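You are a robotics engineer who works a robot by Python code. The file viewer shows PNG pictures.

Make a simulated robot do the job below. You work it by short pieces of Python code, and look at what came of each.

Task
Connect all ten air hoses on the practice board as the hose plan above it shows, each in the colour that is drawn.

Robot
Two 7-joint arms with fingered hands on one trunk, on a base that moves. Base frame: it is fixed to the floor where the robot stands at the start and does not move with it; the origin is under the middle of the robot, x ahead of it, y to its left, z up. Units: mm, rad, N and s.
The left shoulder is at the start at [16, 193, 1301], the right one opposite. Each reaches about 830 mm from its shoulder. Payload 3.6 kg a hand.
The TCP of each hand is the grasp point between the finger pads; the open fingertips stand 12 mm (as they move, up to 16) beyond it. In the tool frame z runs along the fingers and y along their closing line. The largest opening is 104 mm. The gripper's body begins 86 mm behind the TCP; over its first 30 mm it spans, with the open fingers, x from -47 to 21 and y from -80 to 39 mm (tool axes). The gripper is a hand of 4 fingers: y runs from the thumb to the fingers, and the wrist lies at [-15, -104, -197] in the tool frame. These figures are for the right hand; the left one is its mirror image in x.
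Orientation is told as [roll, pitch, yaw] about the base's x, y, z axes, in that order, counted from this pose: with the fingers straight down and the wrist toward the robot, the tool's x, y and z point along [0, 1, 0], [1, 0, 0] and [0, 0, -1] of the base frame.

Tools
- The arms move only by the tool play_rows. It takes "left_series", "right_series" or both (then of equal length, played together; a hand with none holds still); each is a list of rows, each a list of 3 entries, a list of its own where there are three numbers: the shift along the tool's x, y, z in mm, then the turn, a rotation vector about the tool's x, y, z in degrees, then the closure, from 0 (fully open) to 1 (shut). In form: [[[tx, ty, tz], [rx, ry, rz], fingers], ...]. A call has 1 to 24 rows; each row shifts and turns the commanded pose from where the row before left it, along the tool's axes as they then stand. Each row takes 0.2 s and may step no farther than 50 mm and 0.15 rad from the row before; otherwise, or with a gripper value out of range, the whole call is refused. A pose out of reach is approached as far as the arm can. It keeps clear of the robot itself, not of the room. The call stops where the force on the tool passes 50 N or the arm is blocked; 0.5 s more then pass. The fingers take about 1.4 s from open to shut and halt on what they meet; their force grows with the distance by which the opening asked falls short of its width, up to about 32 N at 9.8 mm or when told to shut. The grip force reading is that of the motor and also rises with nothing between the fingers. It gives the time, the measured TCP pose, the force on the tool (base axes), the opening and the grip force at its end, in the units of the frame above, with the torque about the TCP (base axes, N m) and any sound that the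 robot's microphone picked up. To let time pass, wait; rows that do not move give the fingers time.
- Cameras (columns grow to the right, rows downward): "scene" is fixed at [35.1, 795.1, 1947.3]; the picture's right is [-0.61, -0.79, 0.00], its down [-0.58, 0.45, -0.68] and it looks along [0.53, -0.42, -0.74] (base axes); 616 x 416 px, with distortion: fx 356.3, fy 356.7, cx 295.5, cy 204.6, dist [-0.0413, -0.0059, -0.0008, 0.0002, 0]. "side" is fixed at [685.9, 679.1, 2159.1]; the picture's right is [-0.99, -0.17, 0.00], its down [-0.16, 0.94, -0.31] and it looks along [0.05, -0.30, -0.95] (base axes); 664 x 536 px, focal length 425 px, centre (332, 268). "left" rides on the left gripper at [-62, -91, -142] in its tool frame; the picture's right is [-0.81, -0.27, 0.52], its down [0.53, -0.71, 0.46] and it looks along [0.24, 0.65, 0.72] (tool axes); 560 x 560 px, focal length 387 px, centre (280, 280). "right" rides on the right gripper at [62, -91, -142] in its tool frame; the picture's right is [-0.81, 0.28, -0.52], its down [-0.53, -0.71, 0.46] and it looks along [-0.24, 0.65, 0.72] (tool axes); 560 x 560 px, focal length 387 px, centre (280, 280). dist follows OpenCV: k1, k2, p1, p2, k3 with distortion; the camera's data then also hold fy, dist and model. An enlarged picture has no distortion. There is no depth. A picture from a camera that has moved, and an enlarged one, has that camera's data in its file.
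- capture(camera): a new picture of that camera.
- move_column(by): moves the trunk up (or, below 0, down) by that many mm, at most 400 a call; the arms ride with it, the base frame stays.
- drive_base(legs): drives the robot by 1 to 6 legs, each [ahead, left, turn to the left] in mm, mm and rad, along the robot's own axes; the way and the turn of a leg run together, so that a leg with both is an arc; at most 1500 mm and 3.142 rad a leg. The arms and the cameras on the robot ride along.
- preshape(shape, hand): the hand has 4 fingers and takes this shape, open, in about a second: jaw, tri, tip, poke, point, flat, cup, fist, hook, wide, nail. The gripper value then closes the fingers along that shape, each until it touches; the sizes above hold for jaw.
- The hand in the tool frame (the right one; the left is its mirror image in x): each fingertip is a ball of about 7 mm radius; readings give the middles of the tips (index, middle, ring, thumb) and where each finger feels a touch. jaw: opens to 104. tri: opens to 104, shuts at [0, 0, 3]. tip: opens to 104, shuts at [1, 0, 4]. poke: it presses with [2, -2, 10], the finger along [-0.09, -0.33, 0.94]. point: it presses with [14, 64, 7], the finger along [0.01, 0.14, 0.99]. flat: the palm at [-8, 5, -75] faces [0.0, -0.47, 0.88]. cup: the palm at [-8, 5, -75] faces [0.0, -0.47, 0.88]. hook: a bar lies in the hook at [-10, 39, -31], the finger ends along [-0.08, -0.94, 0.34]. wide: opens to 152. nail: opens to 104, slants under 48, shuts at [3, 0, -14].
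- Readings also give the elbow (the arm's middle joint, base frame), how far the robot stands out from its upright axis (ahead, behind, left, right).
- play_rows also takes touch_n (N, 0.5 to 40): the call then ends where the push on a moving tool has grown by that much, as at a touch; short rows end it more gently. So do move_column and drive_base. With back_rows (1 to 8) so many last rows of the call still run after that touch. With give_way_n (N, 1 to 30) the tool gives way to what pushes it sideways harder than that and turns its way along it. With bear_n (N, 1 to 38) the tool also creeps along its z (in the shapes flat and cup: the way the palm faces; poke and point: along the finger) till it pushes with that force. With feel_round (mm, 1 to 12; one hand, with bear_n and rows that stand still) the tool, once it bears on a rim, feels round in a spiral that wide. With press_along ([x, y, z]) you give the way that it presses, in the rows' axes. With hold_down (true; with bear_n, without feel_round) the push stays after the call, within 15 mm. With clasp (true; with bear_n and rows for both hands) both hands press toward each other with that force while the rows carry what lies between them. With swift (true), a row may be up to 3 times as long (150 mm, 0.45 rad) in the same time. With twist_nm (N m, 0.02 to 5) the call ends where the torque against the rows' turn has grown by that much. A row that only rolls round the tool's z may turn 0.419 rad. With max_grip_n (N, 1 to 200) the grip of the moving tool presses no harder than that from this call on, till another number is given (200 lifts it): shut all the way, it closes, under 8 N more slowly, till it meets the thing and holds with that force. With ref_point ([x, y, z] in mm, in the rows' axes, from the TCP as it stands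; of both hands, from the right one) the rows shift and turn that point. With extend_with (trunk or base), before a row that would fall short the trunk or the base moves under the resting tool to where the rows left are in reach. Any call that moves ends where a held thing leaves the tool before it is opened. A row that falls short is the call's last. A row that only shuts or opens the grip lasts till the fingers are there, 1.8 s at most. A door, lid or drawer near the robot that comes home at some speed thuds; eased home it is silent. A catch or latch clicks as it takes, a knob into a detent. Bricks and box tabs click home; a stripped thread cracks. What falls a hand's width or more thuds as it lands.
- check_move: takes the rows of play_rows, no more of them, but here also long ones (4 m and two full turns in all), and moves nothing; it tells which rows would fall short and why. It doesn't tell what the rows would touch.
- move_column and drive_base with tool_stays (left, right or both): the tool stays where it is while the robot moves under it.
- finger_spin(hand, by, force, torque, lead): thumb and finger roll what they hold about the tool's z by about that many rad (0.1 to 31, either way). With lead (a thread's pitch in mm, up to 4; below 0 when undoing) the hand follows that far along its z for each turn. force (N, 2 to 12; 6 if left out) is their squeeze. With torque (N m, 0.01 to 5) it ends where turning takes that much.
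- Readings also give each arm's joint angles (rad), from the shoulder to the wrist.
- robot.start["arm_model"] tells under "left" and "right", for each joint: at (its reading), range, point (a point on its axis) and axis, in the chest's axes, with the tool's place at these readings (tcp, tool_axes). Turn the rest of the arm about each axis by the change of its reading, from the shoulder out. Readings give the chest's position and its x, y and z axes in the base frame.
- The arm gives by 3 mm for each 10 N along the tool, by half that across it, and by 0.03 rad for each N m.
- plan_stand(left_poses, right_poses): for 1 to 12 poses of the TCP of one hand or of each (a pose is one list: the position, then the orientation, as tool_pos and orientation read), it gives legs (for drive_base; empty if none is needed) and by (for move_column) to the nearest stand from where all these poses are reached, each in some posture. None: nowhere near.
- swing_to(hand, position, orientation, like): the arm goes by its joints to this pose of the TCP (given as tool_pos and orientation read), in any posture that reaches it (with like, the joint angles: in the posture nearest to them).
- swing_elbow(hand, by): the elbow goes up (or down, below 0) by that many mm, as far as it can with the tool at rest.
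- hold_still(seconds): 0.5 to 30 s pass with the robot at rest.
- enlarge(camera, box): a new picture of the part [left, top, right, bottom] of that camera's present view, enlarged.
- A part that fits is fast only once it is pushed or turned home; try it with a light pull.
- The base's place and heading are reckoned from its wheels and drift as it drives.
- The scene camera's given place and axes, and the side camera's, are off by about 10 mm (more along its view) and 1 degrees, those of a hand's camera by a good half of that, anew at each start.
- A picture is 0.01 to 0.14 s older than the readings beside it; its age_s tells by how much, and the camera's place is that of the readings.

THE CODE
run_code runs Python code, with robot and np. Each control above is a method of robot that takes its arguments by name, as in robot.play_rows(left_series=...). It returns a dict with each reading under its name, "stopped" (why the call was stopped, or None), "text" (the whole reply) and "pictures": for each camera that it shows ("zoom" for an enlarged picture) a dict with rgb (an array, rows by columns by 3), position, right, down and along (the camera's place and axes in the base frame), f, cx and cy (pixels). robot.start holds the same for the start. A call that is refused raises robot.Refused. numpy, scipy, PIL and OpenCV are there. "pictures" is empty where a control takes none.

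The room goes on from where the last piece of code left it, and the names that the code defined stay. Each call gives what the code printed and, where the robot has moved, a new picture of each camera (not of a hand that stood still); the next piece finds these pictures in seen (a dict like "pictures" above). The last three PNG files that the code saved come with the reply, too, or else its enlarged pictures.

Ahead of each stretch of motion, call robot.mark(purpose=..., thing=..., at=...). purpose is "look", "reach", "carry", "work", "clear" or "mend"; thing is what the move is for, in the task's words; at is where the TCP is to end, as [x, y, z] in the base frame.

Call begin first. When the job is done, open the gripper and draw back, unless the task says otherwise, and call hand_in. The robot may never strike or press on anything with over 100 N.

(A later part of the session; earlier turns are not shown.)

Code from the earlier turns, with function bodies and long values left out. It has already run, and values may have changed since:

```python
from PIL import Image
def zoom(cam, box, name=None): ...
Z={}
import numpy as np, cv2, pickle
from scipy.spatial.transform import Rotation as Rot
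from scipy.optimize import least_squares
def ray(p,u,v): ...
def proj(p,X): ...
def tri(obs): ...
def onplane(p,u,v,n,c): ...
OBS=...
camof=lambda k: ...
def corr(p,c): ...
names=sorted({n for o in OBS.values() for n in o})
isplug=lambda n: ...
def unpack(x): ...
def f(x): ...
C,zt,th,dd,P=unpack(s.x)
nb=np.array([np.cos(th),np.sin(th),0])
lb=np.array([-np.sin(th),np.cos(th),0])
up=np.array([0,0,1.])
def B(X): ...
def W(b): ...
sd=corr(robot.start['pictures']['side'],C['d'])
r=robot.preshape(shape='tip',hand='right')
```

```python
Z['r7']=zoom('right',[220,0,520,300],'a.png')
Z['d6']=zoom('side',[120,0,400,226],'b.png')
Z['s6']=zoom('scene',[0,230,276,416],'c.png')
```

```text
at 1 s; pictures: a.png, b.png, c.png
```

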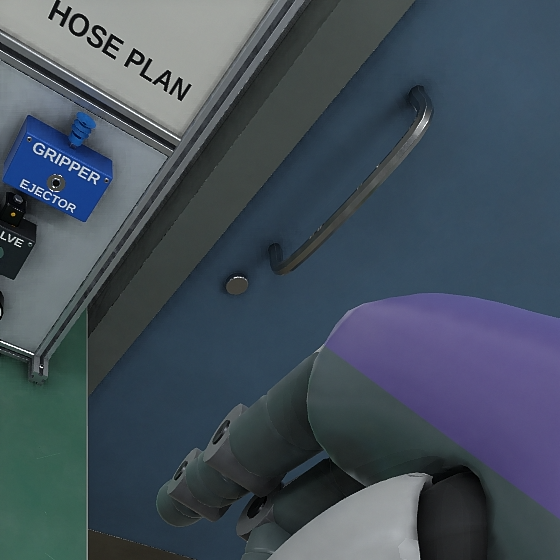

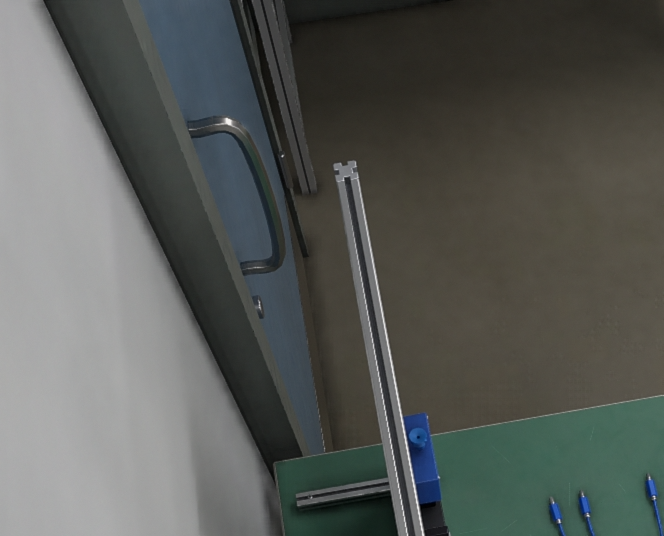

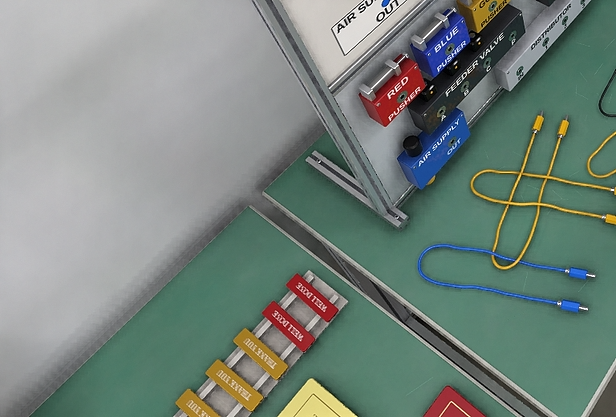

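```python
r7=corr(Z['r7'],C['r']);d6=corr(Z['d6'],C['d']);s6=corr(Z['s6'],C['s']);s5=corr(Z['s5'],C['s'])
for nm,ob in dict(lock=[(r7,237,284),(d6,261,307)],htop=[(r7,424,104),(d6,236,128)],hbot=[(r7,284,268),(d6,277,262)]).items():
    X,res=tri(ob);print(nm,B(X),res)
def vline(obs):
    A=[];b=[]
    for p,u,v in obs:
        o,d=ray(p,u,v);n=np.array([-d[1],d[0]]);n/=np.linalg.norm(n);A.append(n);b.append(n@o[:2])
    xy=np.linalg.lstsq(np.array(A),np.array(b),rcond=None)[0];return B([*xy,0]),np.array(A)@xy-b
print('frame/wall',vline([(d6,43,0),(d6,270,470),(s5,12,10),(s5,16,110)]))
print('frame edge',vline([(d6,123,0),(d6,300,452),(s5,36,10),(s5,37,110)]))
print('frame edge2',vline([(d6,138,0),(d6,310,452),(s5,52,10),(s5,52,100),(r7,413,0),(r7,90,395)]))
for uv in [(315,372),(333,450),(305,260)]:print('floor edge',B(onplane(d6,*uv,up,0)))
for uv in [(263,190),(250,205),(322,135),(310,272),(348,300),(303,378)]:print(uv,B(onplane(s6,*uv,up,819)))
for uv in [(189,136),(243,85),(462,210)]:print('dispatch',uv,B(onplane(s5,*uv,up,819)))
print('leg foot',B(onplane(s5,172,282,up,0)),B(onplane(d6,310,192,up,0)),B(onplane(s5,422,378,up,0)))
for uv in [(467,272),(466,310)]:print('toe',onplane(sd,*uv,up,30))
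```

```text
lock [ 196.89 -534.1   952.81] [0.83 0.83]
htop [ 151.54 -526.71 1271.76] [0.92 0.92]
hbot [ 156.15 -544.44 1029.08] [1.01 1.01]
frame/wall (array([ 247.3 , -385.54,    0.  ]), array([-1.46,  1.45, -0.27,  0.28]))
frame edge (array([ 190.88, -391.35,    0.  ]), array([ 1.47, -1.49,  0.11, -0.1 ]))
frame edge2 (array([ 191.48, -458.69,    0.  ]), array([ 0.94,  0.77, -2.12, -0.62, -2.01,  3.32]))
floor edge [  222.88 -1064.99     0.  ]
floor edge [ 209.17 -840.44    0.  ]
floor edge [  203.7  -1402.72     0.  ]
(263, 190) [228.25 600.36 819.  ]
(250, 205) [224.8  626.88 819.  ]
(322, 135) [226.15 486.13 819.  ]
(310, 272) [ 67.37 646.4  819.  ]
(348, 300) [ -8.44 644.24 819.  ]
(303, 378) [-33.63 744.2  819.  ]
dispatch (189, 136) [  194.57 -1533.06   819.  ]
dispatch (243, 85) [  186.57 -2168.16   819.  ]
dispatch (462, 210) [ -838.59 -1548.88   819.  ]
leg foot [  166.5  -1612.59     0.  ] [  162.35 -1616.39     0.  ] [-1057.75 -1604.41     0.  ]
toe [ 100.9  -100.69   30.  ]
toe [ 94.81 105.16  30.  ]
at 1 s; pictures: none, as the robot has not moved
```

```python
lib=r'''
R0=np.array([[0,1,0],[1,0,0],[0,0,-1.]]).T
def o2R(o): return Rot.from_euler('xyz',o).as_matrix()@R0
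def R2o(R): return Rot.from_matrix(R@R0.T).as_euler('xyz')
def rv(v): return Rot.from_rotvec(v).as_matrix()
def unit(v): v=np.array(v,float);return v/np.linalg.norm(v)
AM={h:{k:np.array(v) for k,v in robot.start['arm_model'][h].items()} for h in('left','right')}
def orth(M):
    U,_,V=np.linalg.svd(M);return U@V
def rod(a,t):
    K=np.array([[0,-a[2],a[1]],[a[2],0,-a[0]],[-a[1],a[0],0]]);return np.eye(3)+np.sin(t)*K+(1-np.cos(t))*K@K
for h in AM:
    AM[h]['axis']=AM[h]['axis']/np.linalg.norm(AM[h]['axis'],axis=1)[:,None];AM[h]['Rt']=orth(AM[h]['tool_axes'].T)
def fk(h,q):
    m=AM[h];R=np.eye(3);t=np.zeros(3);pts=[];axs=[]
    for i in range(7):
        pts.append(R@m['point'][i]+t);axs.append(R@m['axis'][i])
        Ri=rod(m['axis'][i],q[i]-m['at'][i]);ti=m['point'][i]-Ri@m['point'][i]
        t=R@ti+t;R=R@Ri
    return R@m['tcp']+t,R@m['Rt'],np.array(pts),np.array(axs)
def chest(s): return np.array(s['chest position']),orth(np.array(s['chest axes']).T)
def fkw(h,q,ch):
    p,R,pts,axs=fk(h,q);c,Rc=ch
    return c+Rc@p,Rc@R,c+pts@Rc.T,axs@Rc.T
def ik(h,p,R,ch,q0,iters=60,qref=None,kn=0.0):
    c,Rc=ch;pt=Rc.T@(np.array(p)-c);Rt=Rc.T@R;q=np.array(q0,float);lo,hi=AM[h]['range'].T
    for it in range(iters):
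        pp,RR,pts,axs=fk(h,q)
        e=np.r_[(pt-pp)/200,Rot.from_matrix(Rt@RR.T).as_rotvec()]
        if np.abs(e).max()<5e-4 and (qref is None or it>15):break
        J=np.r_[np.cross(axs,pp-pts).T/200,axs.T]
        Jp=J.T@np.linalg.inv(J@J.T+0.002*np.eye(6))
        dq=Jp@e
        if qref is not None and it<iters-10:dq+=(np.eye(7)-Jp@J)@(kn*(qref-q))
        m=np.abs(dq).max()
        if m>0.4:dq*=0.4/m
        q=np.clip(q+dq,lo+0.02,hi-0.02)
    return q,np.linalg.norm(e[:3])*200,np.linalg.norm(e[3:])
def pose(s,h): return np.array(s[h+'_tool_pos']),o2R(s[h+'_orientation'])
'''
exec(lib)
S=r
for h in('left','right'):
    p,R,pts,axs=fkw(h,S[h+'_joint angles'],chest(S));print(h,p,S[h+'_tool_pos'],R2o(R),pts[3],S[h+'_elbow'],pts[5],R.T@(pts[5]-p))
    p,R,pts,axs=fk(h,np.zeros(7));print(p,pts,axs,sep='\n')
# plug outlines in board coords
def bp(k,u,v,z=None):return B(onplane(corr(Z[k],C[k[0]]),u,v,up,zt if z is None else z))
print('K3 loop',bp('d2',163,332,821),bp('d2',185,300,821),bp('d2',135,300,821))
print('B4 loop',bp('d1',158,482,821))
for nm,k,a,b in[('B1a','l4',(356,135),(399,81)),('B1b','l4',(429,160),(479,103)),('B2a','r3',(369,445),(434,460)),('B2b','r3',(371,500),(439,515)),('K1a','r3',(127,69),(198,84)),('K1b','r3',(124,127),(195,140)),('K2a','l4',(129,196),(81,170)),('K2b','l4',(182,143),(130,119)),('Y1a','l3',(337,446),(362,388)),('Y1b','l3',(392,468),(418,406)),('Y2a','l5',(204,287),(254,312)),('Y2b','l5',(176,344),(227,372)),('Y3a','l5',(388,48),(434,15)),('Y3b','l5',(427,93),(475,60)),('B3a','d2',(511,277),(543,256)),('B3b','d2',(539,318),(571,295))]:
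    A_,B_=bp(k,*a),bp(k,*b);d=B_-A_;print(nm,B(P[nm]),round(np.degrees(np.arctan2(d[1],d[0]))),round(np.linalg.norm(d),1))
```

```text
left [ 342.39  361.06 1359.85] [343.2, 362.6, 1359.3] [-0. -0.  0.] [  21.87  488.69 1400.74] [21.1, 489.4, 1401.9] [ 237.79  375.91 1557.06] [  14.97 -104.53 -197.25]
[ -15.17  177.6  -820.37]
[[  20.    124.6     0.  ]
 [  20.    192.6     0.  ]
 [  20.01  192.55  -93.55]
 [  49.15  192.62 -311.97]
 [  19.99  192.59 -404.08]
 [  20.03  192.58 -599.94]
 [  20.09  192.56 -655.  ]]
[[ 0. -1.  0.]
 [ 1.  0. -0.]
 [ 0.  0.  1.]
 [ 0. -1.  0.]
 [-0.  0.  1.]
 [ 0. -1.  0.]
 [-0.  0.  1.]]
right [ 290.97    5.27 1321.26] [292.1, 4.8, 1321.9] [ 0.  0. -0.] [ 181.42 -297.95 1545.31] [181.8, -296.3, 1542.5] [ 186.47   -9.77 1518.56] [ -15.02 -104.5  -197.29]
[ -15.44 -177.65 -820.44]
[[  20.   -124.6     0.  ]
 [  20.   -192.6     0.  ]
 [  20.01 -192.62  -93.58]
 [  49.14 -192.57 -312.01]
 [  19.92 -192.62 -404.16]
 [  19.88 -192.66 -599.99]
 [  19.87 -192.66 -654.98]]
[[ 0. -1.  0.]
 [-1.  0. -0.]
 [-0.  0. -1.]
 [ 0. -1. -0.]
 [-0.  0. -1.]
 [ 0. -1. -0.]
 [-0. -0. -1.]]
K3 loop [106.85 430.91 821.  ] [ 79.85 405.3  821.  ] [129.26 395.68 821.  ]
B4 loop [160.77  73.58 821.  ]
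B1a [-166.32 -198.44  825.29] -86 40.6
B1b [-210.15 -200.11  825.31] -89 42.0
B2a [-312.45 -208.75  825.3 ] -90 41.1
B2b [-347.05 -213.81  825.27] -91 42.1
K1a [-91.5  -28.65 825.27] -80 42.3
K1b [-135.91  -35.65  825.27] -80 41.2
K2a [-62.68 -90.76 825.35] -3 40.5
K2b [ -66.34 -136.33  825.37] -2 41.5
Y1a [-62.97 281.05 825.26] -68 40.4
Y1b [-103.49  265.09  825.27] -68 41.6
Y2a [-248.5   305.7   825.32] -159 41.9
Y2b [-261.53  348.5   825.34] -159 43.0
Y3a [-218.69   69.47  825.28] -103 41.1
Y3b [-263.04   79.98  825.32] -104 40.4
B3a [-261.6   441.58  825.3 ] -160 39.4
B3b [-278.94  483.72  825.3 ] -158 40.1
at 1 s; pictures: none, as the robot has not moved
```

```python
import time
lib2=r'''
def graspR(h,u,t=40,roll=0):
    # u plug direction (world); roll>0 swings the wrist over the top toward the arm's own side
    u=unit(u);dn=unit(-up-(-up@u)*u);sg=1 if h=='right' else -1
    dn=rv(u*np.radians(roll)*sg)@dn
    t=np.radians(t);x=sg*(np.cos(t)*u-np.sin(t)*dn);z=np.sin(t)*u+np.cos(t)*dn
    return np.stack([x,np.cross(z,x),z],1)
def udir(deg): return np.cos(np.radians(deg))*nb+np.sin(np.radians(deg))*lb
def chest_at(a,l,hd=0,z=1304.4,pitch=0.1816,fx=-3.4):
    Rz=rv([0,0,th+np.radians(hd)]);return W([a,l,0])+Rz@np.array([fx,0,z]),Rz@rv([0,pitch,0])
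def seeds(h):
    sg=1
    return [np.array(x) for x in ([0.6,0.5,0,1.3,0,0,0],[0.6,0.8,-0.8,1.4,1.2,-1,0.5],[0.6,0.8,0.8,1.4,-1.2,1,-0.5],[0.6,0.8,-0.5,1.4,1.5,1,-1.5],[0.6,0.8,0.5,1.4,-1.5,-1,1.5],[0.6,0.8,0,1.4,2,-1,-1],[0.6,0.8,0,1.4,-2,1,1])]
def follow(h,poses,ch,q0,qref=None,kn=0):
    q=np.array(q0);out=[]
    for p,R in poses:
        q,e,er=ik(h,p,R,ch,q,iters=30,qref=qref,kn=kn);out.append((q,e,er))
    return out
def interp(p0,R0_,p1,R1,n=None,w=None,ds=40,dr=0.12):
    if w is None:w=Rot.from_matrix(R1@R0_.T).as_rotvec()
    if n is None:n=int(max(1,np.ceil(np.linalg.norm(p1-p0)/ds),np.ceil(np.linalg.norm(w)/dr)))
    return [(p0+(p1-p0)*k/n,rv(w*k/n)@R0_) for k in range(1,n+1)]
'''
exec(lib2)
for h in('left','right'):
    R=graspR(h,nb,40,36);wr=R@np.array([15 if h=='left' else -15,-104.5,-197.3]);print(h,wr@nb,wr@lb,wr[2])
ch=chest_at(-600,250)
h='left';q0=np.array(S['left_joint angles'])
p0,Rs,_,_=fkw(h,q0,ch)
pk=W([-262,442,826]);Rk=graspR(h,udir(-160))
seq=interp(p0,Rs,pk+[0,0,80],Rk)+interp(pk+[0,0,80],Rk,pk,Rk)
print('rot',np.degrees(Rot.from_matrix(Rk@Rs.T).as_rotvec()))
for (q,e,er) in follow(h,seq,ch,q0)[::2]:print(q,round(e,1),B(fkw(h,q,ch)[2][3]))
pi_=W([-40,403,887]);Ri=graspR(h,nb,40,0)
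seq2=interp(pk,Rk,pi_,Ri)
print()
for (q,e,er) in follow(h,seq2,ch,q)[::2]:print(q,round(e,1),B(fkw(h,q,ch)[2][3]))
```

```text
left -138.31266203793888 -1.3713948098640782 175.8984559234514
right -138.31266203793888 1.3713948098640842 175.8984559234514
rot [-41.01  11.04 -67.15]
[ 0.36  1.75  0.49  2.    1.82 -1.51  0.46] 0.0 [-570.74  747.45 1372.02]
[ 0.31  1.57  0.42  2.08  1.82 -1.46  0.35] 0.0 [-559.02  754.52 1317.13]
[ 0.22  1.5   0.29  2.09  1.86 -1.33  0.17] 0.0 [-555.3   754.39 1288.4 ]
[-0.1   1.79  0.14  2.02  2.2  -0.9  -0.25] 0.0 [-536.61  746.45 1361.05]
[-0.69  1.93  0.44  1.88  2.5  -0.8  -0.67] 0.1 [-473.73  730.18 1358.88]
[-1.13  2.12  0.64  1.66  2.77 -0.84 -1.05] 0.1 [-406.3   699.87 1323.27]
[-1.13  2.33  0.68  1.41  2.84 -0.98 -1.32] 118.9 [-356.56  655.32 1337.11]
[-1.13  2.38  0.69  1.32  2.84 -0.92 -1.43] 213.4 [-346.61  643.63 1339.94]

[-1.13  2.33  0.72  1.36  2.84 -0.85 -1.38] 215.7 [-357.32  656.01 1337.83]
[-1.13  2.22  0.8   1.47  2.84 -0.67 -1.29] 223.5 [-380.75  679.09 1333.15]
[-1.13  2.1   0.88  1.61  2.84 -0.45 -1.21] 241.8 [-408.22  700.75 1327.73]
[-1.13  1.95  1.04  1.82  2.84 -0.19 -1.14] 268.6 [-446.47  723.48 1321.78]
[-1.13  2.55  0.14  1.61  1.72  0.75  0.92] 128.3 [-324.48  614.33 1339.15]
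[-1.13  2.55  0.17  1.71  2.1   0.78  0.73] 123.4 [-324.09  613.69 1339.37]
[-1.13  2.55  0.23  1.79  2.46  0.85  0.57] 126.5 [-323.24  612.27 1339.96]
[-1.13  2.55  0.31  1.85  2.79  0.95  0.46] 138.3 [-322.11  610.28 1340.95]
[-1.13  2.55  0.46  1.91  2.84  1.14  0.31] 179.9 [-320.4   607.05 1343.05]
[-1.13  2.55  0.65  2.03  2.84  1.45  0.22] 270.2 [-318.55  603.07 1346.63]
[-1.13  2.55  0.83  2.15  2.84  1.8   0.26] 362.4 [-317.37  599.93 1350.55]
[-1.13  2.55  1.    2.21  2.84  1.99  0.29] 432.6 [-316.74  597.43 1354.79]
at 1 s; pictures: none, as the robot has not moved
```

```python
lib3=r'''
def Rx(a):c,s=np.cos(a),np.sin(a);return np.array([[1,0,0],[0,c,-s],[0,s,c]])
def Ry(a):c,s=np.cos(a),np.sin(a);return np.array([[c,0,s],[0,1,0],[-s,0,c]])
def Rz(a):c,s=np.cos(a),np.sin(a);return np.array([[c,-s,0],[s,c,0],[0,0,1]])
RT0={h:fk(h,np.zeros(7))[1] for h in AM}
WR={'left':np.array([15,-104.5,-197.3]),'right':np.array([-15,-104.5,-197.3])}
SG={'left':1,'right':-1}
wrap=lambda a:(a+np.pi)%(2*np.pi)-np.pi
def aik(h,p,R,ch,phi):
    # phi: 0 elbow down, +90deg elbow outward
    c,Rc=ch;sg=SG[h];sh=np.array([20,192.6*sg,0]);Rt=Rc.T@R;w=Rc.T@(np.array(p)-c)+Rt@WR[h]-sh
    e=np.array([29.15,0,-312]);f0=np.array([-29.15,0,-288]);L1=np.linalg.norm(e);L2=np.linalg.norm(f0);D=np.linalg.norm(w)
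    cs=(D*D-L1*L1-L2*L2)/(2*L1*L2)
    if abs(cs)>1:return []
    q4=np.arccos(cs)+np.arctan2(29.15,312)+np.arctan2(29.15,288)
    w0=e+Ry(-q4)@f0;n0=unit(w0);m0=unit(e-(e@n0)*n0)
    n=w/D;dn=Rc.T@(-up);d=unit(dn-(dn@n)*n);o=np.cross(n,d)*sg
    m=np.cos(phi)*d+np.sin(phi)*o
    Rs=np.stack([n,m,np.cross(n,m)],1)@np.stack([n0,m0,np.cross(n0,m0)],1).T
    a,b,cc=Rot.from_matrix(Rs).as_euler('YXZ')
    Rw=(Rs@Ry(-q4)).T@Rt@RT0[h].T
    a2,b2,c2=Rot.from_matrix(Rw).as_euler('ZYZ')
    lo,hi=AM[h]['range'].T;out=[]
    for (x,y,z) in((a,b,cc),(a+np.pi,np.pi-b,cc+np.pi)):
        for (x2,y2,z2) in((a2,b2,c2),(a2+np.pi,-b2,c2+np.pi)):
            q=wrap(np.array([-x,sg*y,sg*z,q4,sg*x2,-y2,sg*z2]))
            mg=min((q-lo).min(),(hi-q).min())
            if mg>0:out.append((q,mg))
    return out
def swivel(h,q,ch):
    p,R,pts,_=fkw(h,q,ch);n=unit(pts[5]-pts[1]);d=unit(-up+up@n*n);o=np.cross(n,d)*SG[h];e=pts[3]-pts[1]
    return np.arctan2(e@o,e@d)
def show(h,p,R,ch,phis=(0,30,60,90)):
    for ph in phis:
        for q,mg in aik(h,p,R,ch,np.radians(ph)):
            pts=fkw(h,q,ch)[2];print('  ',ph,q,'m%.2f'%mg,'el',B(pts[3]).round(),'wr',B(pts[5]).round())
'''
exec(lib3)
import warnings;warnings.filterwarnings('ignore')
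print(np.degrees(swivel('left',q0,ch)),np.degrees(swivel('right',S['right_joint angles'],ch)))
print(aik('left',p0,Rs,ch,swivel('left',q0,ch)))
print('pick');show(h,pk,Rk,ch)
for roll in(0,36):
    print('ins',roll);show(h,pi_,graspR(h,nb,40,roll),ch)
print('right-pointing');show(h,W([-103,265,826]),graspR(h,udir(-68)),ch)
```

```text
76.41610224308761 129.86488771391078
[(array([ 0.38,  1.84,  0.52,  1.95,  1.81, -1.53,  0.5 ]), np.float64(0.47796881084998666)), (array([ 0.38,  1.84,  0.52,  1.95, -1.33,  1.53, -2.64]), np.float64(0.36103472953161386))]
pick
   30 [ 0.58  0.38 -0.15  1.02  1.24 -1.79 -1.03] m0.21 el [-445.  555. 1043.] wr [-168.  587.  968.]
   30 [ 0.58  0.38 -0.15  1.02 -1.9   1.79  2.11] m0.21 el [-445.  555. 1043.] wr [-168.  587.  968.]
   60 [ 0.69  0.61 -0.67  1.02  1.7  -1.53 -1.01] m0.47 el [-435.  605. 1078.] wr [-168.  587.  968.]
   60 [ 0.69  0.61 -0.67  1.02 -1.44  1.53  2.14] m0.47 el [-435.  605. 1078.] wr [-168.  587.  968.]
   90 [ 0.95  0.74 -1.3   1.02  2.17 -1.29 -1.1 ] m0.69 el [-406.  632. 1126.] wr [-168.  587.  968.]
   90 [ 0.95  0.74 -1.3   1.02 -0.97  1.29  2.04] m0.72 el [-406.  632. 1126.] wr [-168.  587.  968.]
ins 0
   0 [ 0.54 -0.12 -0.32  1.32 -0.85 -1.37  2.19] m0.28 el [-451.  395. 1021.] wr [-178.  298. 1029.]
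   0 [ 0.54 -0.12 -0.32  1.32  2.29  1.37 -0.95] m0.28 el [-451.  395. 1021.] wr [-178.  299. 1029.]
   30 [ 0.69  0.14 -0.75  1.32 -0.47 -1.57  2.45] m0.43 el [-413.  467. 1039.] wr [-178.  298. 1029.]
   30 [ 0.69  0.14 -0.75  1.32  2.67  1.57 -0.69] m0.20 el [-413.  467. 1039.] wr [-178.  299. 1029.]
   60 [ 0.95  0.31 -1.23  1.32 -0.05 -1.66  2.77] m0.23 el [-364.  512. 1089.] wr [-178.  298. 1029.]
   90 [ 1.28  0.34 -1.76  1.32 -2.77  1.61 -0.04] m0.10 el [-316.  518. 1157.] wr [-178.  298. 1029.]
ins 36
   0 [ 0.49 -0.03 -0.1   1.54 -0.18 -1.32  2.1 ] m0.37 el [-462.  430. 1012.] wr [-178.  402. 1063.]
   30 [ 0.59  0.3  -0.5   1.54  0.09 -1.34  2.48] m0.52 el [-440.  522. 1034.] wr [-178.  402. 1063.]
   60 [ 0.85  0.56 -1.01  1.54  0.35 -1.26  2.86] m0.14 el [-399.  587. 1093.] wr [-178.  402. 1063.]
   60 [ 0.85  0.56 -1.01  1.54 -2.79  1.26 -0.28] m0.07 el [-399.  587. 1093.] wr [-178.  402. 1063.]
   90 [ 1.26  0.65 -1.63  1.54 -2.57  1.09  0.08] m0.30 el [-349.  607. 1174.] wr [-178.  402. 1063.]
right-pointing
   0 [ 0.26 -0.02 -0.26  1.5   0.08 -0.68  0.85] m0.38 el [-530.  428.  992.] wr [-252.  354.  968.]
   30 [ 0.42  0.28 -0.68  1.5  -0.02 -0.66  1.45] m0.69 el [-490.  512. 1010.] wr [-252.  354.  968.]
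   60 [ 0.71  0.49 -1.19  1.5  -0.11 -0.69  2.04] m0.89 el [-428.  565. 1058.] wr [-252.  354.  968.]
   90 [ 1.1   0.52 -1.78  1.5  -0.16 -0.74  2.6 ] m0.40 el [-360.  572. 1124.] wr [-252.  354.  968.]
at 1 s; pictures: none, as the robot has not moved
```

```python
def leg_to(s,X,hd):
    x,y,h0=s['robot x, y, heading'];d=Rz(-h0)@np.array([X[0]-x,X[1]-y,0]);t=wrap(hd-h0)
    if abs(t)<1e-4:return [float(d[0]),float(d[1]),0.0]
    V=np.array([[np.sin(t),-(1-np.cos(t))],[1-np.cos(t),np.sin(t)]])/t
    v=np.linalg.solve(V,d[:2]);return [float(v[0]),float(v[1]),float(t)]
lg=leg_to(S,W([-585,240,0]),th);print(lg)
robot.mark(purpose='reach',thing='blue air hose',at=W([-279,484,826]).round().tolist())
S=robot.drive_base(legs=[lg])
print(S['text'])
S=robot.preshape(shape='tip',hand='left')
print(S['left_fingertips'],B([*S['robot x, y, heading'][:2],0]))
```

```text
[226.58346758222837, 283.19275465923005, 0.34669659972855094]
time_s: 3.9
left_tool_pos: [364.4, 782.7, 1360.3]
left_orientation: [-0.001, -0.002, 0.362]
left_contact_force: [0.5, 0.6, -0.5]
left_moment: [-0.05, 0.0, 0.03]
left_grip_width: 103.6
left_gripper_force: 0.1
left_shape: jaw
left_fingertips: [[-6.6, 58.9, 2.6], [11.4, 58.9, 3.9], [27.6, 60.0, 0.6], [-0.7, -59.2, 2.1]]
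left_joint angles: [0.375, 1.84, 0.518, 1.948, 1.813, -1.529, 0.501]
left_elbow: [18.9, 790.0, 1403.1]
right_tool_pos: [439.7, 432.8, 1321.2]
right_orientation: [0.001, 0.001, 0.359]
right_contact_force: [-0.6, 0.6, 0.0]
right_moment: [0.01, 0.0, 0.02]
right_grip_width: 104.1
right_gripper_force: 0.1
right_shape: tip
right_fingertips: [[-0.9, 57.7, 2.2], [-8.9, -4.3, -47.7], [-24.3, -7.9, -55.1], [-0.3, -59.8, 1.7]]
right_joint angles: [2.735, 0.433, -1.646, 2.169, -1.279, 1.457, -1.431]
right_elbow: [441.7, 109.1, 1546.4]
trunk travel left (down, up): [-522.0, 14.0]
robot x, y, heading: [164.6, 325.7, 0.357]
stands out: [419.0, 260.0, 563.0, 353.0]
chest position: [167.8, 323.7, 1304.8]
chest axes: [[0.9205, 0.3463, -0.1811], [-0.3523, 0.9359, -0.0008], [0.1692, 0.0645, 0.9835]]
[[-0.2, 58.4, 2.7], [8.8, -4.2, -43.5], [24.9, -6.8, -50.8], [-0.7, -59.2, 2.1]] [-590.24  250.14    0.  ]
at 5 s; pictures: scene, right, left, side
```

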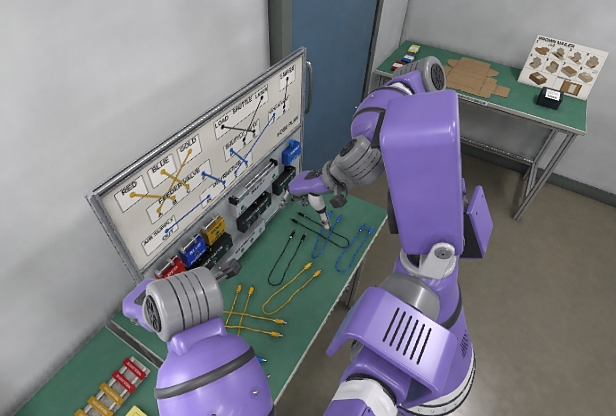

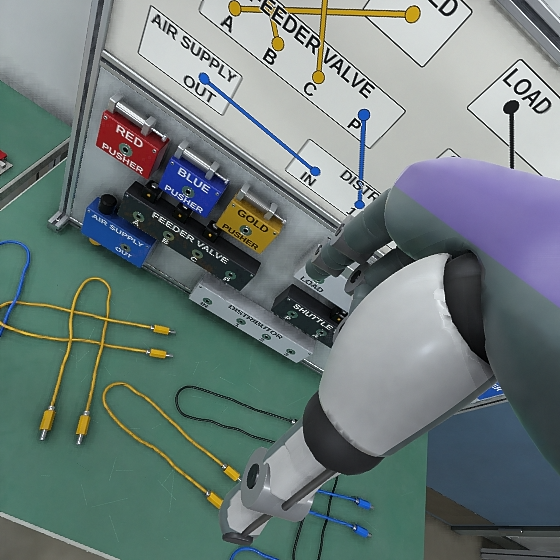

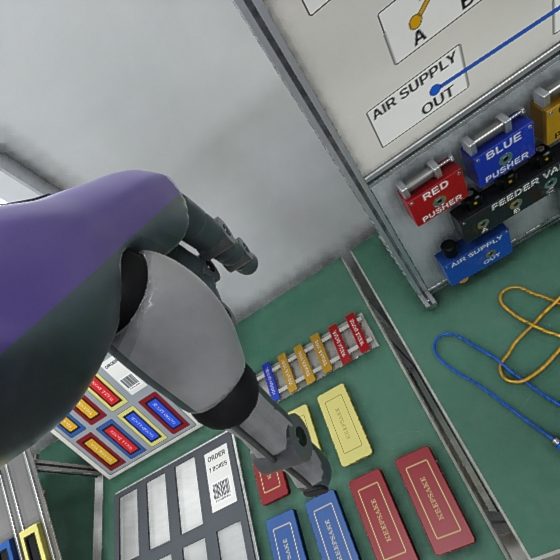

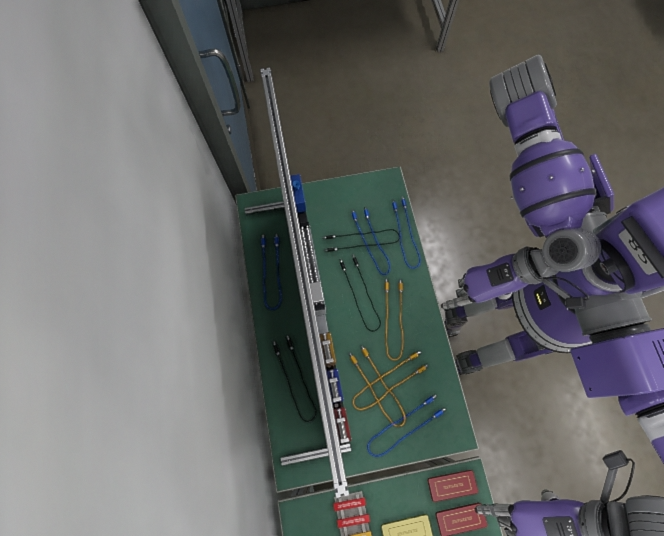

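```python
PORTS=['RED','BLUE','GOLD','LOAD','LASER','GRIP','FV_A','FV_B','FV_C','FV_P','SV_P','SV_A','SV_B','VV_P','VV_A','OUT','IN','D1','D2','D3']
PW={n:P[n].copy() for n in PORTS}
# hand camera corrections in the camera's own axes: position (3), rotation deg (3)
def cam_axes(p):return orth(np.stack([p['right'],p['down'],p['along']],1))
CE={}
for h,k in(('left','l'),('right','r')):
    A=cam_axes(robot.start['pictures'][h]);CE[h]=np.r_[A.T@C[k][:3],A.T@C[k][3:]]
CF={'scene':C['s'].copy(),'side':C['d'].copy()}
OFF=np.zeros(3)  # odometry -> true: dx,dy,yaw(rad) about pivot
PIV=np.array([500,300,0.])
def o2t(X,off=None):
    off=OFF if off is None else off
    return (np.array(X)-PIV)@Rz(off[2]).T+PIV+[off[0],off[1],0]
def t2o(X,off=None):
    off=OFF if off is None else off
    return (np.array(X)-PIV-[off[0],off[1],0])@Rz(off[2])+PIV
def cc(cam,p,ce=None,off=None):
    off=OFF if off is None else off
    if cam in CF:return corr(p,CF[cam] if ce is None else ce)
    ce=CE[cam] if ce is None else ce
    A=cam_axes(p);q=dict(p);pos=np.array(p['position'])+A@ce[:3];A2=Rz(off[2])@A@rv(np.radians(ce[3:]))
    q['position']=o2t(pos,off);q['right'],q['down'],q['along']=A2.T
    return q
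def zoom_at(cam,X,half_mm=20,base=None,name=None):
    base=base or robot.capture(camera=cam)['pictures'][cam]
    q=cc(cam,base);uv=proj(q,X);dep=(np.array(X)-q['position'])@q['along']
    if dep<30:return None
    H,Wd=base['rgb'].shape[:2]
    if 'dist' in base:
        xn=(uv-[q['cx'],q['cy']])/q['f'];r2=xn@xn;uv=xn*(1+base['dist'][0]*r2+base['dist'][1]*r2*r2)*q['f']+[q['cx'],q['cy']]
    if not(6<uv[0]<Wd-6 and 6<uv[1]<H-6):return None
    hp=max(half_mm*q['f']/dep,min(H,Wd)/12)
    x0=np.clip(uv[0]-hp,0,Wd-2*hp);y0=np.clip(uv[1]-hp,0,H-2*hp)
    return zoom(cam,[max(0,x0),max(0,y0),min(Wd,x0+2*hp),min(H,y0+2*hp)],name)
def rectify(q,X,e1,e2,half=20,ppm=8):
    g=(np.arange(int(2*half*ppm)+1)/ppm-half);G=np.array(X)+g[None,:,None]*e1+g[:,None,None]*e2
    uv=(proj(q,G)-0.5).astype(np.float32)
    return cv2.remap(q['rgb'],uv[...,0],uv[...,1],cv2.INTER_CUBIC)
tiles=[]
for cam,ns in(('right',['RED','BLUE','FV_A','OUT','IN','D1']),('left',['RED','BLUE','FV_A','OUT','FV_B','GOLD'])):
    base=robot.capture(camera=cam)['pictures'][cam]
    row=[]
    for n in ns:
        z=zoom_at(cam,PW[n],25,base)
        row.append(rectify(cc(cam,z),PW[n],-lb,-up,20,5) if z else np.zeros((201,201,3),np.uint8))
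    tiles.append(np.hstack(row))
Image.fromarray(np.vstack(tiles)).save('a.png')
```

```text
at 5 s; pictures: a.png
```

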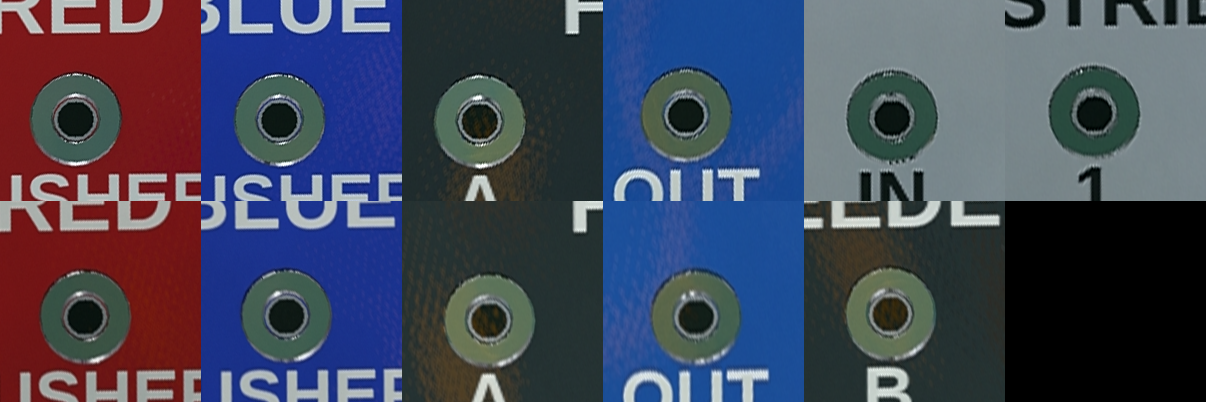

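```python
from scipy import ndimage as ndi
def find_ring(img,ppm,search):
    f=cv2.GaussianBlur(img.astype(np.float32),(0,0),0.25*ppm);n=img.shape[0];c=(n-1)/2
    gx=np.stack([cv2.Sobel(f[...,i],cv2.CV_32F,1,0,ksize=3)/8 for i in range(3)],-1)*ppm
    gy=np.stack([cv2.Sobel(f[...,i],cv2.CV_32F,0,1,ksize=3)/8 for i in range(3)],-1)*ppm
    ang=np.linspace(0,2*np.pi,48,endpoint=False);sc=np.zeros((n,n),np.float32)
    for a in ang:
        g=gx*np.cos(a)+gy*np.sin(a);go=np.minimum(np.linalg.norm(g,axis=-1),40);gi=np.clip(g.mean(-1),-30,30)
        for im,r,w in((go,9.0,1.0),(gi,3.45,1.5)):
            M=np.float32([[1,0,-r*ppm*np.cos(a)],[0,1,-r*ppm*np.sin(a)]]);sc+=w*cv2.warpAffine(im.astype(np.float32),M,(n,n))
    sc/=len(ang);yy,xx=np.mgrid[:n,:n];sc[np.hypot(xx-c,yy-c)>search*ppm]=0
    iy,ix=np.unravel_index(sc.argmax(),sc.shape);best=sc[iy,ix];cx,cy=float(ix),float(iy)
    # refine on the inner dark->bright edge and the outer edge
    gr=f.mean(-1);ang=np.linspace(0,2*np.pi,72,endpoint=False)
    for it in range(2):
        rr=np.linspace(2.5,4.4,39);A=[];b=[]
        pr=ndi.map_coordinates(gr,[cy+ppm*np.outer(np.sin(ang),rr),cx+ppm*np.outer(np.cos(ang),rr)],order=1)
        d=np.gradient(pr,axis=1);k=d.argmax(1);ri=rr[k];ok=(k>1)&(k<37)
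        if ok.sum()<20:return cx,cy,0,9
        M=np.c_[np.ones(72),np.cos(ang),np.sin(ang)]
        for _ in range(4):
            s_=np.linalg.lstsq(M[ok],ri[ok],rcond=None)[0];res=ri-M@s_;ok=ok&(np.abs(res)<max(0.15,2.2*res[ok].std()))
        cx+=s_[1]*ppm;cy+=s_[2]*ppm
    return cx,cy,best,res[ok].std()+(0 if ok.sum()>45 else 1)
def detect_port(cam,n,base,search=8,keep=None):
    z=zoom_at(cam,PW[n],search+14,base)
    if z is None:return None
    q=cc(cam,z);half=search+11;ppm=6
    img=rectify(q,PW[n],-lb,-up,half,ppm);cx,cy,sc,sd_=find_ring(img,ppm,search)
    X=PW[n]-lb*(cx/ppm-half)-up*(cy/ppm-half);uv=proj(q,X)
    if keep is not None:
        im=img.copy();cv2.circle(im,(int(cx*16),int(cy*16)),int(9*ppm*16),(255,255,0),1,cv2.LINE_AA,4);cv2.putText(im,'%s %.0f %.2f'%(n,sc,sd_),(2,12),0,0.4,(255,0,255));keep.append(cv2.resize(im,(150,150)))
    meta={k:v for k,v in z.items() if k!='rgb'}
    return dict(cam=cam,n=n,p=meta,uv=uv,sc=sc,sd=sd_,stand=STAND,X=X,view=VIEW)
def sheet(tiles,name,w=8):
    if not tiles:return
    while len(tiles)%w and len(tiles)>w:tiles.append(np.zeros_like(tiles[0]))
    Image.fromarray(np.vstack([np.hstack(tiles[i:i+w]) for i in range(0,len(tiles),w)])).save(name)
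STAND=1;VIEW=1;PO=[]
def scan(cams,ports=None,search=8,keep=None,thr=42):
    global VIEW
    out=[]
    for cam in cams:
        VIEW+=1;base=robot.capture(camera=cam)['pictures'][cam]
        for n in (ports or PORTS):
            d=detect_port(cam,n,base,search,keep)
            if d and d['sc']>thr and d['sd']<0.3:out.append(d)
    return out
T=[];t0=time.time();new=scan(['left','right','scene'],search=10,keep=T);print(time.time()-t0)
sheet(T,'a.png')
for d in new:print(d['cam'],d['n'],round(d['sc']),round(d['sd'],2),B(d['X'])-B(PW[d['n']]))
```

```text
78.5186722278595
left RED 85 0.05 [ 0.    3.05 -3.12]
left BLUE 85 0.06 [ 0.    2.99 -2.95]
left FV_A 85 0.08 [ 0.    2.66 -3.86]
left FV_B 85 0.06 [ 0.    2.8  -2.56]
left FV_C 85 0.06 [ 0.    2.33 -3.33]
left OUT 85 0.08 [ 0.    1.47 -3.16]
right RED 85 0.04 [ 0.    4.98 -3.79]
right BLUE 85 0.05 [ 0.    4.43 -3.97]
right GOLD 85 0.05 [ 0.    3.39 -2.6 ]
right FV_A 85 0.05 [-0.    4.53 -4.23]
right FV_B 85 0.05 [ 0.    4.45 -3.18]
right FV_C 85 0.05 [ 0.    3.65 -4.17]
right FV_P 85 0.06 [-0.    2.93 -3.25]
right SV_P 85 0.06 [-0.    2.22 -1.93]
right SV_A 85 0.06 [ 0.    2.41 -0.98]
right OUT 85 0.06 [ 0.    3.5  -2.98]
right IN 84 0.07 [-0.    2.44 -3.57]
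right D1 85 0.06 [ 0.    2.23 -2.65]
right D2 85 0.06 [ 0.    1.98 -2.33]
right D3 84 0.07 [ 0.    1.77 -1.62]
scene BLUE 85 0.1 [ 0.    0.51 -1.25]
scene GOLD 85 0.09 [ 0.    0.05 -0.7 ]
scene LOAD 85 0.07 [ 0.   -0.95 -1.64]
scene LASER 85 0.06 [ 0.   -0.97 -1.01]
scene GRIP 79 0.08 [ 0.   -1.13 -0.55]
scene FV_C 85 0.13 [ 0.    0.22 -1.53]
scene FV_P 85 0.15 [-0.    0.22 -1.06]
scene SV_P 84 0.12 [ 0.   -0.54 -0.92]
scene SV_A 82 0.12 [ 0.   -0.35 -0.45]
scene SV_B 81 0.15 [ 0.   -0.65 -0.23]
scene VV_P 78 0.17 [ 0.   -0.93 -0.83]
scene VV_A 78 0.09 [ 0.   -0.73 -0.96]
scene D1 85 0.2 [-0.   -0.15 -0.58]
scene D2 85 0.08 [ 0.   -0.23 -0.99]
scene D3 85 0.1 [ 0.   -0.65 -0.71]
at 5 s; pictures: a.png
```

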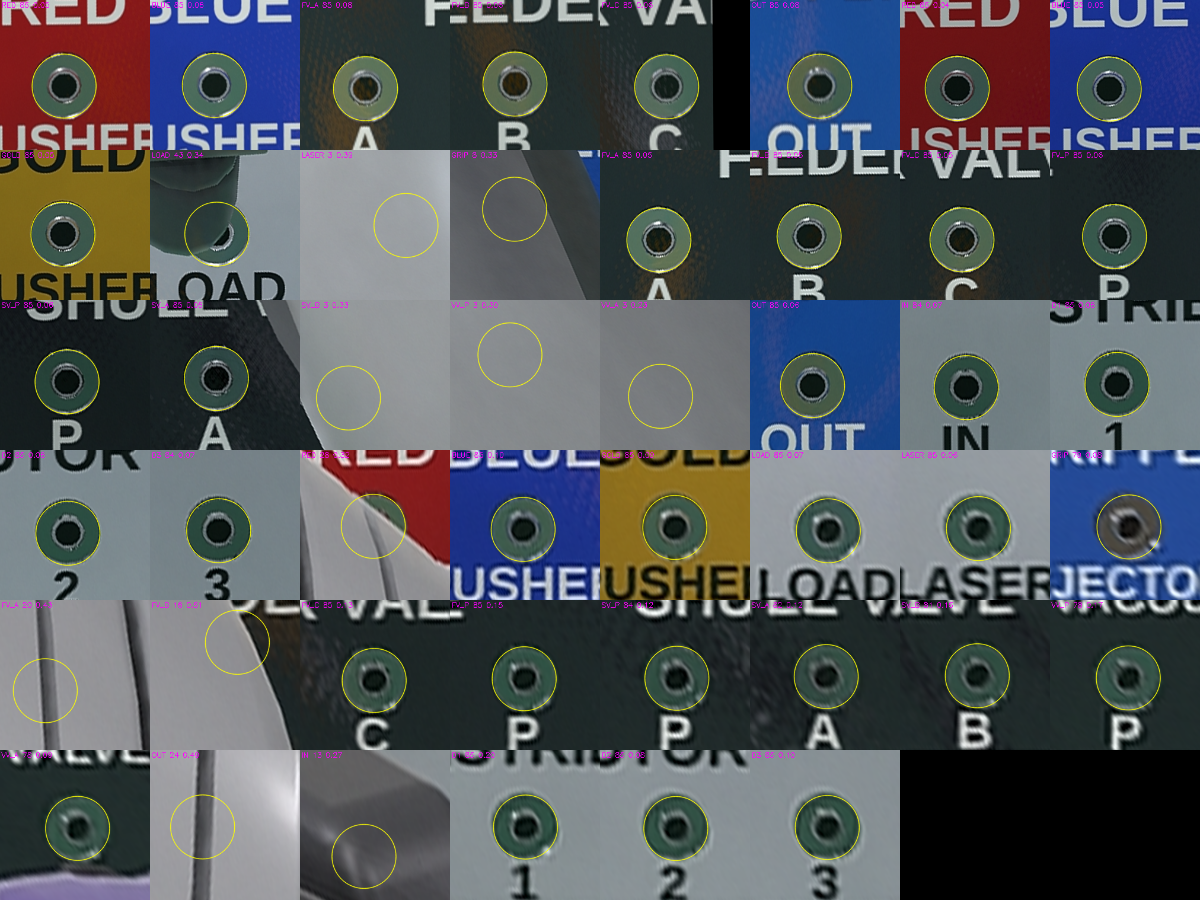

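```python
PO=[d for d in new]
camname={'r':'right','l':'left','s':'scene','d':'side'}
MO=[]
for k,o in OBS.items():
    cam=camname[k[0]];meta={a:b for a,b in Z[k].items() if a!='rgb'}
    for n,uv in o.items():
        if isplug(n):MO.append(dict(cam=cam,n=n,p=meta,uv=np.array(uv,float),stand=0,view=-ord(k[0]),sig=0.6));continue
        q=cc(cam,Z[k]);img=rectify(q,PW[n],-lb,-up,16,6);cx,cy,sc,sd_=find_ring(img,6,4)
        if sc>60 and sd_<0.3:
            X=PW[n]-lb*(cx/6-16)-up*(cy/6-16);PO.append(dict(cam=cam,n=n,p=meta,uv=proj(q,X),stand=0,view=-ord(k[0]),sig=0.2))
PL={n:P[n].copy() for n in names if isplug(n)}
OFFS={0:np.zeros(3),1:np.zeros(3)}
def BA(verbose=True):
    global th,dd,nb,lb,zt,OFF
    obs=PO+MO
    views=sorted({(d['cam'],d['view']) for d in obs if d['cam'] in CE});stands=sorted({d['stand'] for d in obs}-{0})
    pls=sorted({d['n'] for d in MO})
    x0=np.concatenate([CE['left'],CE['right'],CF['scene'],CF['side'],[th*500,dd,zt]]+[B(PW[n])[1:] for n in PORTS]+[PL[n][:2] for n in pls]+[OFFS.get(s_,OFF)*[1,1,500] for s_ in stands]+[np.zeros(6*len(views))])
    i1=27;i2=i1+40;i3=i2+2*len(pls);i4=i3+3*len(stands)
    N=len(obs);pos=np.array([d['p']['position'] for d in obs]);AX=np.array([cam_axes(d['p']) for d in obs]);uvn=np.array([(d['uv']-[d['p']['cx'],d['p']['cy']])/d['p']['f'] for d in obs])
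    ci=np.array([['left','right','scene','side'].index(d['cam']) for d in obs]);hand=ci<2
    si=np.array([stands.index(d['stand'])+1 if d['stand'] in stands and d['cam'] in CE else 0 for d in obs])
    vi=np.array([views.index((d['cam'],d['view']))+1 if d['cam'] in CE else 0 for d in obs])
    pi=np.array([PORTS.index(d['n']) if d['n'] in PORTS else 20+pls.index(d['n']) for d in obs])
    sig=np.array([d.get('sig',0.1 if d['cam'] in CE else 0.25) for d in obs])
    def pts(x):
        t=x[24]/500;n_=np.array([np.cos(t),np.sin(t),0]);l_=np.array([-np.sin(t),np.cos(t),0]);lz=x[i1:i2].reshape(-1,2)
        return np.r_[x[25]*n_+lz[:,:1]*l_+lz[:,1:]*up,np.c_[x[i2:i3].reshape(-1,2),np.full(len(pls),x[26])]]
    def res(x,raw=False):
        c=x[:24].reshape(4,6)[ci];of=np.r_[np.zeros((1,3)),x[i3:i4].reshape(-1,3)][si];vw=np.r_[np.zeros((1,6)),x[i4:].reshape(-1,6)][vi]
        Rc=Rot.from_rotvec(np.radians(c[:,3:])).as_matrix()
        p_=pos+np.where(hand[:,None],np.einsum('nij,nj->ni',AX,c[:,:3]),c[:,:3])+vw[:,:3]
        A=np.where(hand[:,None,None],AX@Rc,Rc@AX);A=Rot.from_rotvec(vw[:,3:]/500).as_matrix()@A
        Ro=Rot.from_rotvec(np.c_[np.zeros((N,2)),of[:,2]/500]).as_matrix()
        p_=np.einsum('nij,nj->ni',Ro,p_-PIV)+PIV+np.c_[of[:,:2],np.zeros(N)];A=Ro@A
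        d=np.einsum('nji,nj->ni',A,pts(x)[pi]-p_);e=d[:,:2]-uvn*d[:,2:]
        if raw:return e
        return np.r_[(e/sig[:,None]).ravel(),(x[:24].reshape(4,6)/np.array([[4]*3+[.5]*3]*2+[[8]*3+[.8]*3]*2)).ravel(),x[i3:i4]/10,(x[i4:].reshape(-1,6)/[.4,.4,.4,.6,.6,.6]).ravel()]
    s=least_squares(res,x0,loss='soft_l1',f_scale=2.0,max_nfev=25);x=s.x
    CE['left'],CE['right'],CF['scene'],CF['side']=x[:24].reshape(4,6).copy()
    th=x[24]/500;dd=x[25];zt=x[26];nb=np.array([np.cos(th),np.sin(th),0]);lb=np.array([-np.sin(th),np.cos(th),0]);X=pts(x)
    for i,n in enumerate(PORTS):PW[n]=X[i]
    for i,n in enumerate(pls):PL[n]=X[20+i]
    for i,s_ in enumerate(stands):OFFS[s_]=x[i3+3*i:i3+3*i+3]/[1,1,500]
    OFF=OFFS[STAND].copy()
    if verbose:
        sdv=np.sqrt(np.diag(np.linalg.pinv(s.jac.T@s.jac)));e=res(x,True)
        print('CE',CE,'sd',sdv[:12]);print('CF',CF);print('th,dd,zt',th,dd,zt,'OFF',OFF*[1,1,1000]);print('rms',[round(float(np.sqrt((e[(ci==k)&(pi<20)]**2).mean())),3) for k in range(3)],'max',np.abs(e[pi<20]).max(),'view sd',x[i4:].reshape(-1,6).std(0))
    return x[i4:].reshape(-1,6),views
vw,views=BA()
for n in PORTS:print(n,B(PW[n])-[0,B(PW['D3'])[1],0])
print(B(PW['D3']))
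```

```text
CE {'left': array([  0.95,   1.19, -15.51,  -0.22,  -0.14,   0.48]), 'right': array([-0.89, -3.84,  4.79,  0.13, -0.48,  0.27])} sd [2.81 2.72 3.97 0.17 0.15 0.22 2.91 3.27 4.07 0.17 0.15 0.21]
CF {'scene': array([ -0.31,  -7.78, -13.52,  -1.16,  -0.06,  -0.49]), 'side': array([ 3.05,  9.37,  1.3 , -0.55, -0.15, -0.82])}
th,dd,zt 0.3455475156211028 851.0093514848691 831.2014176856077 OFF [ 1.38 -2.79 -7.49]
rms [0.036, 0.038, 0.08] max 0.20938975036452234 view sd [0.04 0.04 0.15 0.19 0.2  0.13]
RED [  -0.    386.41 1083.28]
BLUE [   0.    296.13 1083.29]
GOLD [  -0.    205.8  1083.36]
LOAD [  -0.     80.31 1083.28]
LASER [  -0.   -100.29 1083.36]
GRIP [  -0.   -240.78 1083.32]
FV_A [  0.   341.23 982.92]
FV_B [  0.   291.05 982.92]
FV_C [  0.   240.87 982.92]
FV_P [  0.   180.67 982.94]
SV_P [ -0.    60.19 982.86]
SV_A [ -0.     0.01 982.97]
SV_B [  0.   -50.15 982.88]
VV_P [  -0.   -160.53  982.95]
VV_A [   0.   -220.71  982.99]
OUT [ -0.   341.18 895.58]
IN [ -0.   180.64 885.61]
D1 [  0.   110.43 885.61]
D2 [ -0.    55.22 885.52]
D3 [ -0.     0.   885.55]
[ -0.    61.85 885.55]
at 5 s; pictures: none, as the robot has not moved
```

```python
LAY=dict(RED=(385,197),BLUE=(295,197),GOLD=(205,197),LOAD=(80,197),LASER=(-100,197),GRIP=(-240,197),FV_A=(340,97),FV_B=(290,97),FV_C=(240,97),FV_P=(180,97),SV_P=(60,97),SV_A=(0,97),SV_B=(-50,97),VV_P=(-160,97),VV_A=(-220,97),OUT=(340,10),IN=(180,0),D1=(110,0),D2=(55,0),D3=(0,0))
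LAYA=np.array([LAY[n] for n in PORTS],float)
def BA(verbose=True,fixboard=False):
    global th,dd,nb,lb,zt,OFF
    obs=PO+MO
    views=sorted({(d['cam'],d['view']) for d in obs if d['cam'] in CE});stands=sorted({d['stand'] for d in obs}-{0})
    pls=sorted({d['n'] for d in MO})
    x0=np.concatenate([CE['left'],CE['right'],CF['scene'],CF['side'],[th*500,dd,zt],B(PW['D3'])[1:]]+[PL[n][:2] for n in pls]+[OFFS.get(s_,OFF)*[1,1,500] for s_ in stands]+[np.zeros(6*len(views))])
    i1=27;i2=i1+2;i3=i2+2*len(pls);i4=i3+3*len(stands)
    N=len(obs);pos=np.array([d['p']['position'] for d in obs]);AX=np.array([cam_axes(d['p']) for d in obs]);uvn=np.array([(d['uv']-[d['p']['cx'],d['p']['cy']])/d['p']['f'] for d in obs])
    ci=np.array([['left','right','scene','side'].index(d['cam']) for d in obs]);hand=ci<2
    si=np.array([stands.index(d['stand'])+1 if d['stand'] in stands and d['cam'] in CE else 0 for d in obs])
    vi=np.array([views.index((d['cam'],d['view']))+1 if d['cam'] in CE else 0 for d in obs])
    pi=np.array([PORTS.index(d['n']) if d['n'] in PORTS else 20+pls.index(d['n']) for d in obs])
    sig=np.array([d.get('sig',0.07 if d['cam'] in CE else 0.2) for d in obs])
    def pts(x):
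        t=x[24]/500;n_=np.array([np.cos(t),np.sin(t),0]);l_=np.array([-np.sin(t),np.cos(t),0]);lz=x[i1:i2]+LAYA
        return np.r_[x[25]*n_+lz[:,:1]*l_+lz[:,1:]*up,np.c_[x[i2:i3].reshape(-1,2),np.full(len(pls),x[26])]]
    def res(x,raw=False):
        c=x[:24].reshape(4,6)[ci];of=np.r_[np.zeros((1,3)),x[i3:i4].reshape(-1,3)][si];vw=np.r_[np.zeros((1,6)),x[i4:].reshape(-1,6)][vi]
        Rc=Rot.from_rotvec(np.radians(c[:,3:])).as_matrix()
        p_=pos+np.where(hand[:,None],np.einsum('nij,nj->ni',AX,c[:,:3]),c[:,:3])+vw[:,:3]
        A=np.where(hand[:,None,None],AX@Rc,Rc@AX);A=Rot.from_rotvec(vw[:,3:]/500).as_matrix()@A
        Ro=Rot.from_rotvec(np.c_[np.zeros((N,2)),of[:,2]/500]).as_matrix()
        p_=np.einsum('nij,nj->ni',Ro,p_-PIV)+PIV+np.c_[of[:,:2],np.zeros(N)];A=Ro@A
        d=np.einsum('nji,nj->ni',A,pts(x)[pi]-p_);e=d[:,:2]-uvn*d[:,2:]
        if raw:return e
        return np.r_[(e/sig[:,None]).ravel(),(x[:24].reshape(4,6)/np.array([[4,4,8]+[.5]*3]*2+[[8]*3+[.8]*3]*2)).ravel(),x[i3:i4]/30,(x[i4:].reshape(-1,6)/[.4,.4,.4,.6,.6,.6]).ravel()]
    s=least_squares(res,x0,loss='soft_l1',f_scale=2.0,max_nfev=25);x=s.x
    CE['left'],CE['right'],CF['scene'],CF['side']=x[:24].reshape(4,6).copy()
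    th=x[24]/500;dd=x[25];zt=x[26];nb=np.array([np.cos(th),np.sin(th),0]);lb=np.array([-np.sin(th),np.cos(th),0]);X=pts(x)
    for i,n in enumerate(PORTS):PW[n]=X[i]
    for i,n in enumerate(pls):PL[n]=X[20+i]
    for i,s_ in enumerate(stands):OFFS[s_]=x[i3+3*i:i3+3*i+3]/[1,1,500]
    OFF=OFFS[STAND].copy()
    if verbose:
        sdv=np.sqrt(np.diag(np.linalg.pinv(s.jac.T@s.jac)));e=res(x,True)
        print('CE',CE,'sd',sdv[:12]);print('th,dd,zt',round(th,4),round(dd,1),round(zt,1),'D3',B(PW['D3']),'OFF',OFF*[1,1,1000]);print('rms',[round(float(np.sqrt((e[(ci==k)&(pi<20)]**2).mean())),3) for k in range(3)],'max %.2f'%np.abs(e[pi<20]).max(),'view sd',x[i4:].reshape(-1,6).std(0))
    return x[i4:].reshape(-1,6),views
vw,views=BA()
print({n:B(PL[n])[:2] for n in PL})
def rows_of(p0,R0_,poses,grips):
    rows=[];p,R=p0,R0_
    for (p1,R1),g in zip(poses,grips):
        rows.append([(R.T@(p1-p)).round(3).tolist(),np.degrees(Rot.from_matrix(R.T@R1).as_rotvec()).round(4).tolist(),round(float(g),4)]);p,R=p1,R1
    return rows
p0,Rs=pose(S,'left');pk=t2o(PL['B3b']);Rk=graspR('left',udir(-158))
seq=interp(p0,Rs,pk+[0,0,90],Rk)+interp(pk+[0,0,90],Rk,pk,Rk);print(len(seq))
c=robot.check_move(left_series=rows_of(p0,Rs,seq,[0.7]*len(seq)));print(c['text']);print(c.keys())
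```

```text
CE {'left': array([  1.1 ,   0.94, -18.26,  -0.22,  -0.17,   0.48]), 'right': array([ 0.04, -3.75,  2.45,  0.15, -0.5 ,  0.27])} sd [2.88 2.74 4.61 0.16 0.14 0.22 2.87 2.99 4.69 0.16 0.14 0.22]
th,dd,zt 0.3459 847.6 835.6 D3 [ -0.    61.96 889.83] OFF [ 0.64 -3.78 -7.39]
rms [0.038, 0.047, 0.086] max 0.21 view sd [0.03 0.04 0.18 0.23 0.23 0.15]
{'B1a': array([-164.76, -193.57]), 'B1b': array([-208.07, -195.16]), 'B2a': array([-309.49, -203.55]), 'B2b': array([-343.66, -208.15]), 'B3a': array([-258.62,  440.45]), 'B3b': array([-276.06,  482.23]), 'B4a': array([ 155.19, -158.9 ]), 'B4b': array([ 110.03, -153.41]), 'K1a': array([-90.13, -25.21]), 'K1b': array([-134.01,  -32.17]), 'K2a': array([-61.88, -86.63]), 'K2b': array([ -66.03, -131.91]), 'K3a': array([166.98, 202.75]), 'K3b': array([122.39, 193.56]), 'Y1a': array([-61.65, 281.31]), 'Y1b': array([-101.87,  265.5 ]), 'Y2a': array([-246.01,  305.83]), 'Y2b': array([-259.04,  348.11]), 'Y3a': array([-216.28,   71.57]), 'Y3b': array([-260.25,   81.96])}
15
every row is in reach
left fingertips at the last pose, as now bent (base frame): [[407.0, 605.0, 834.0], [393.0, 676.0, 863.0], [404.0, 690.0, 859.0], [330.0, 693.0, 835.0]]
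dict_keys(['stopped', 'text', 'every row is in reach', 'left fingertips at the last pose, as now bent (base frame)', 'pictures'])
at 5 s; pictures: scene, side
```

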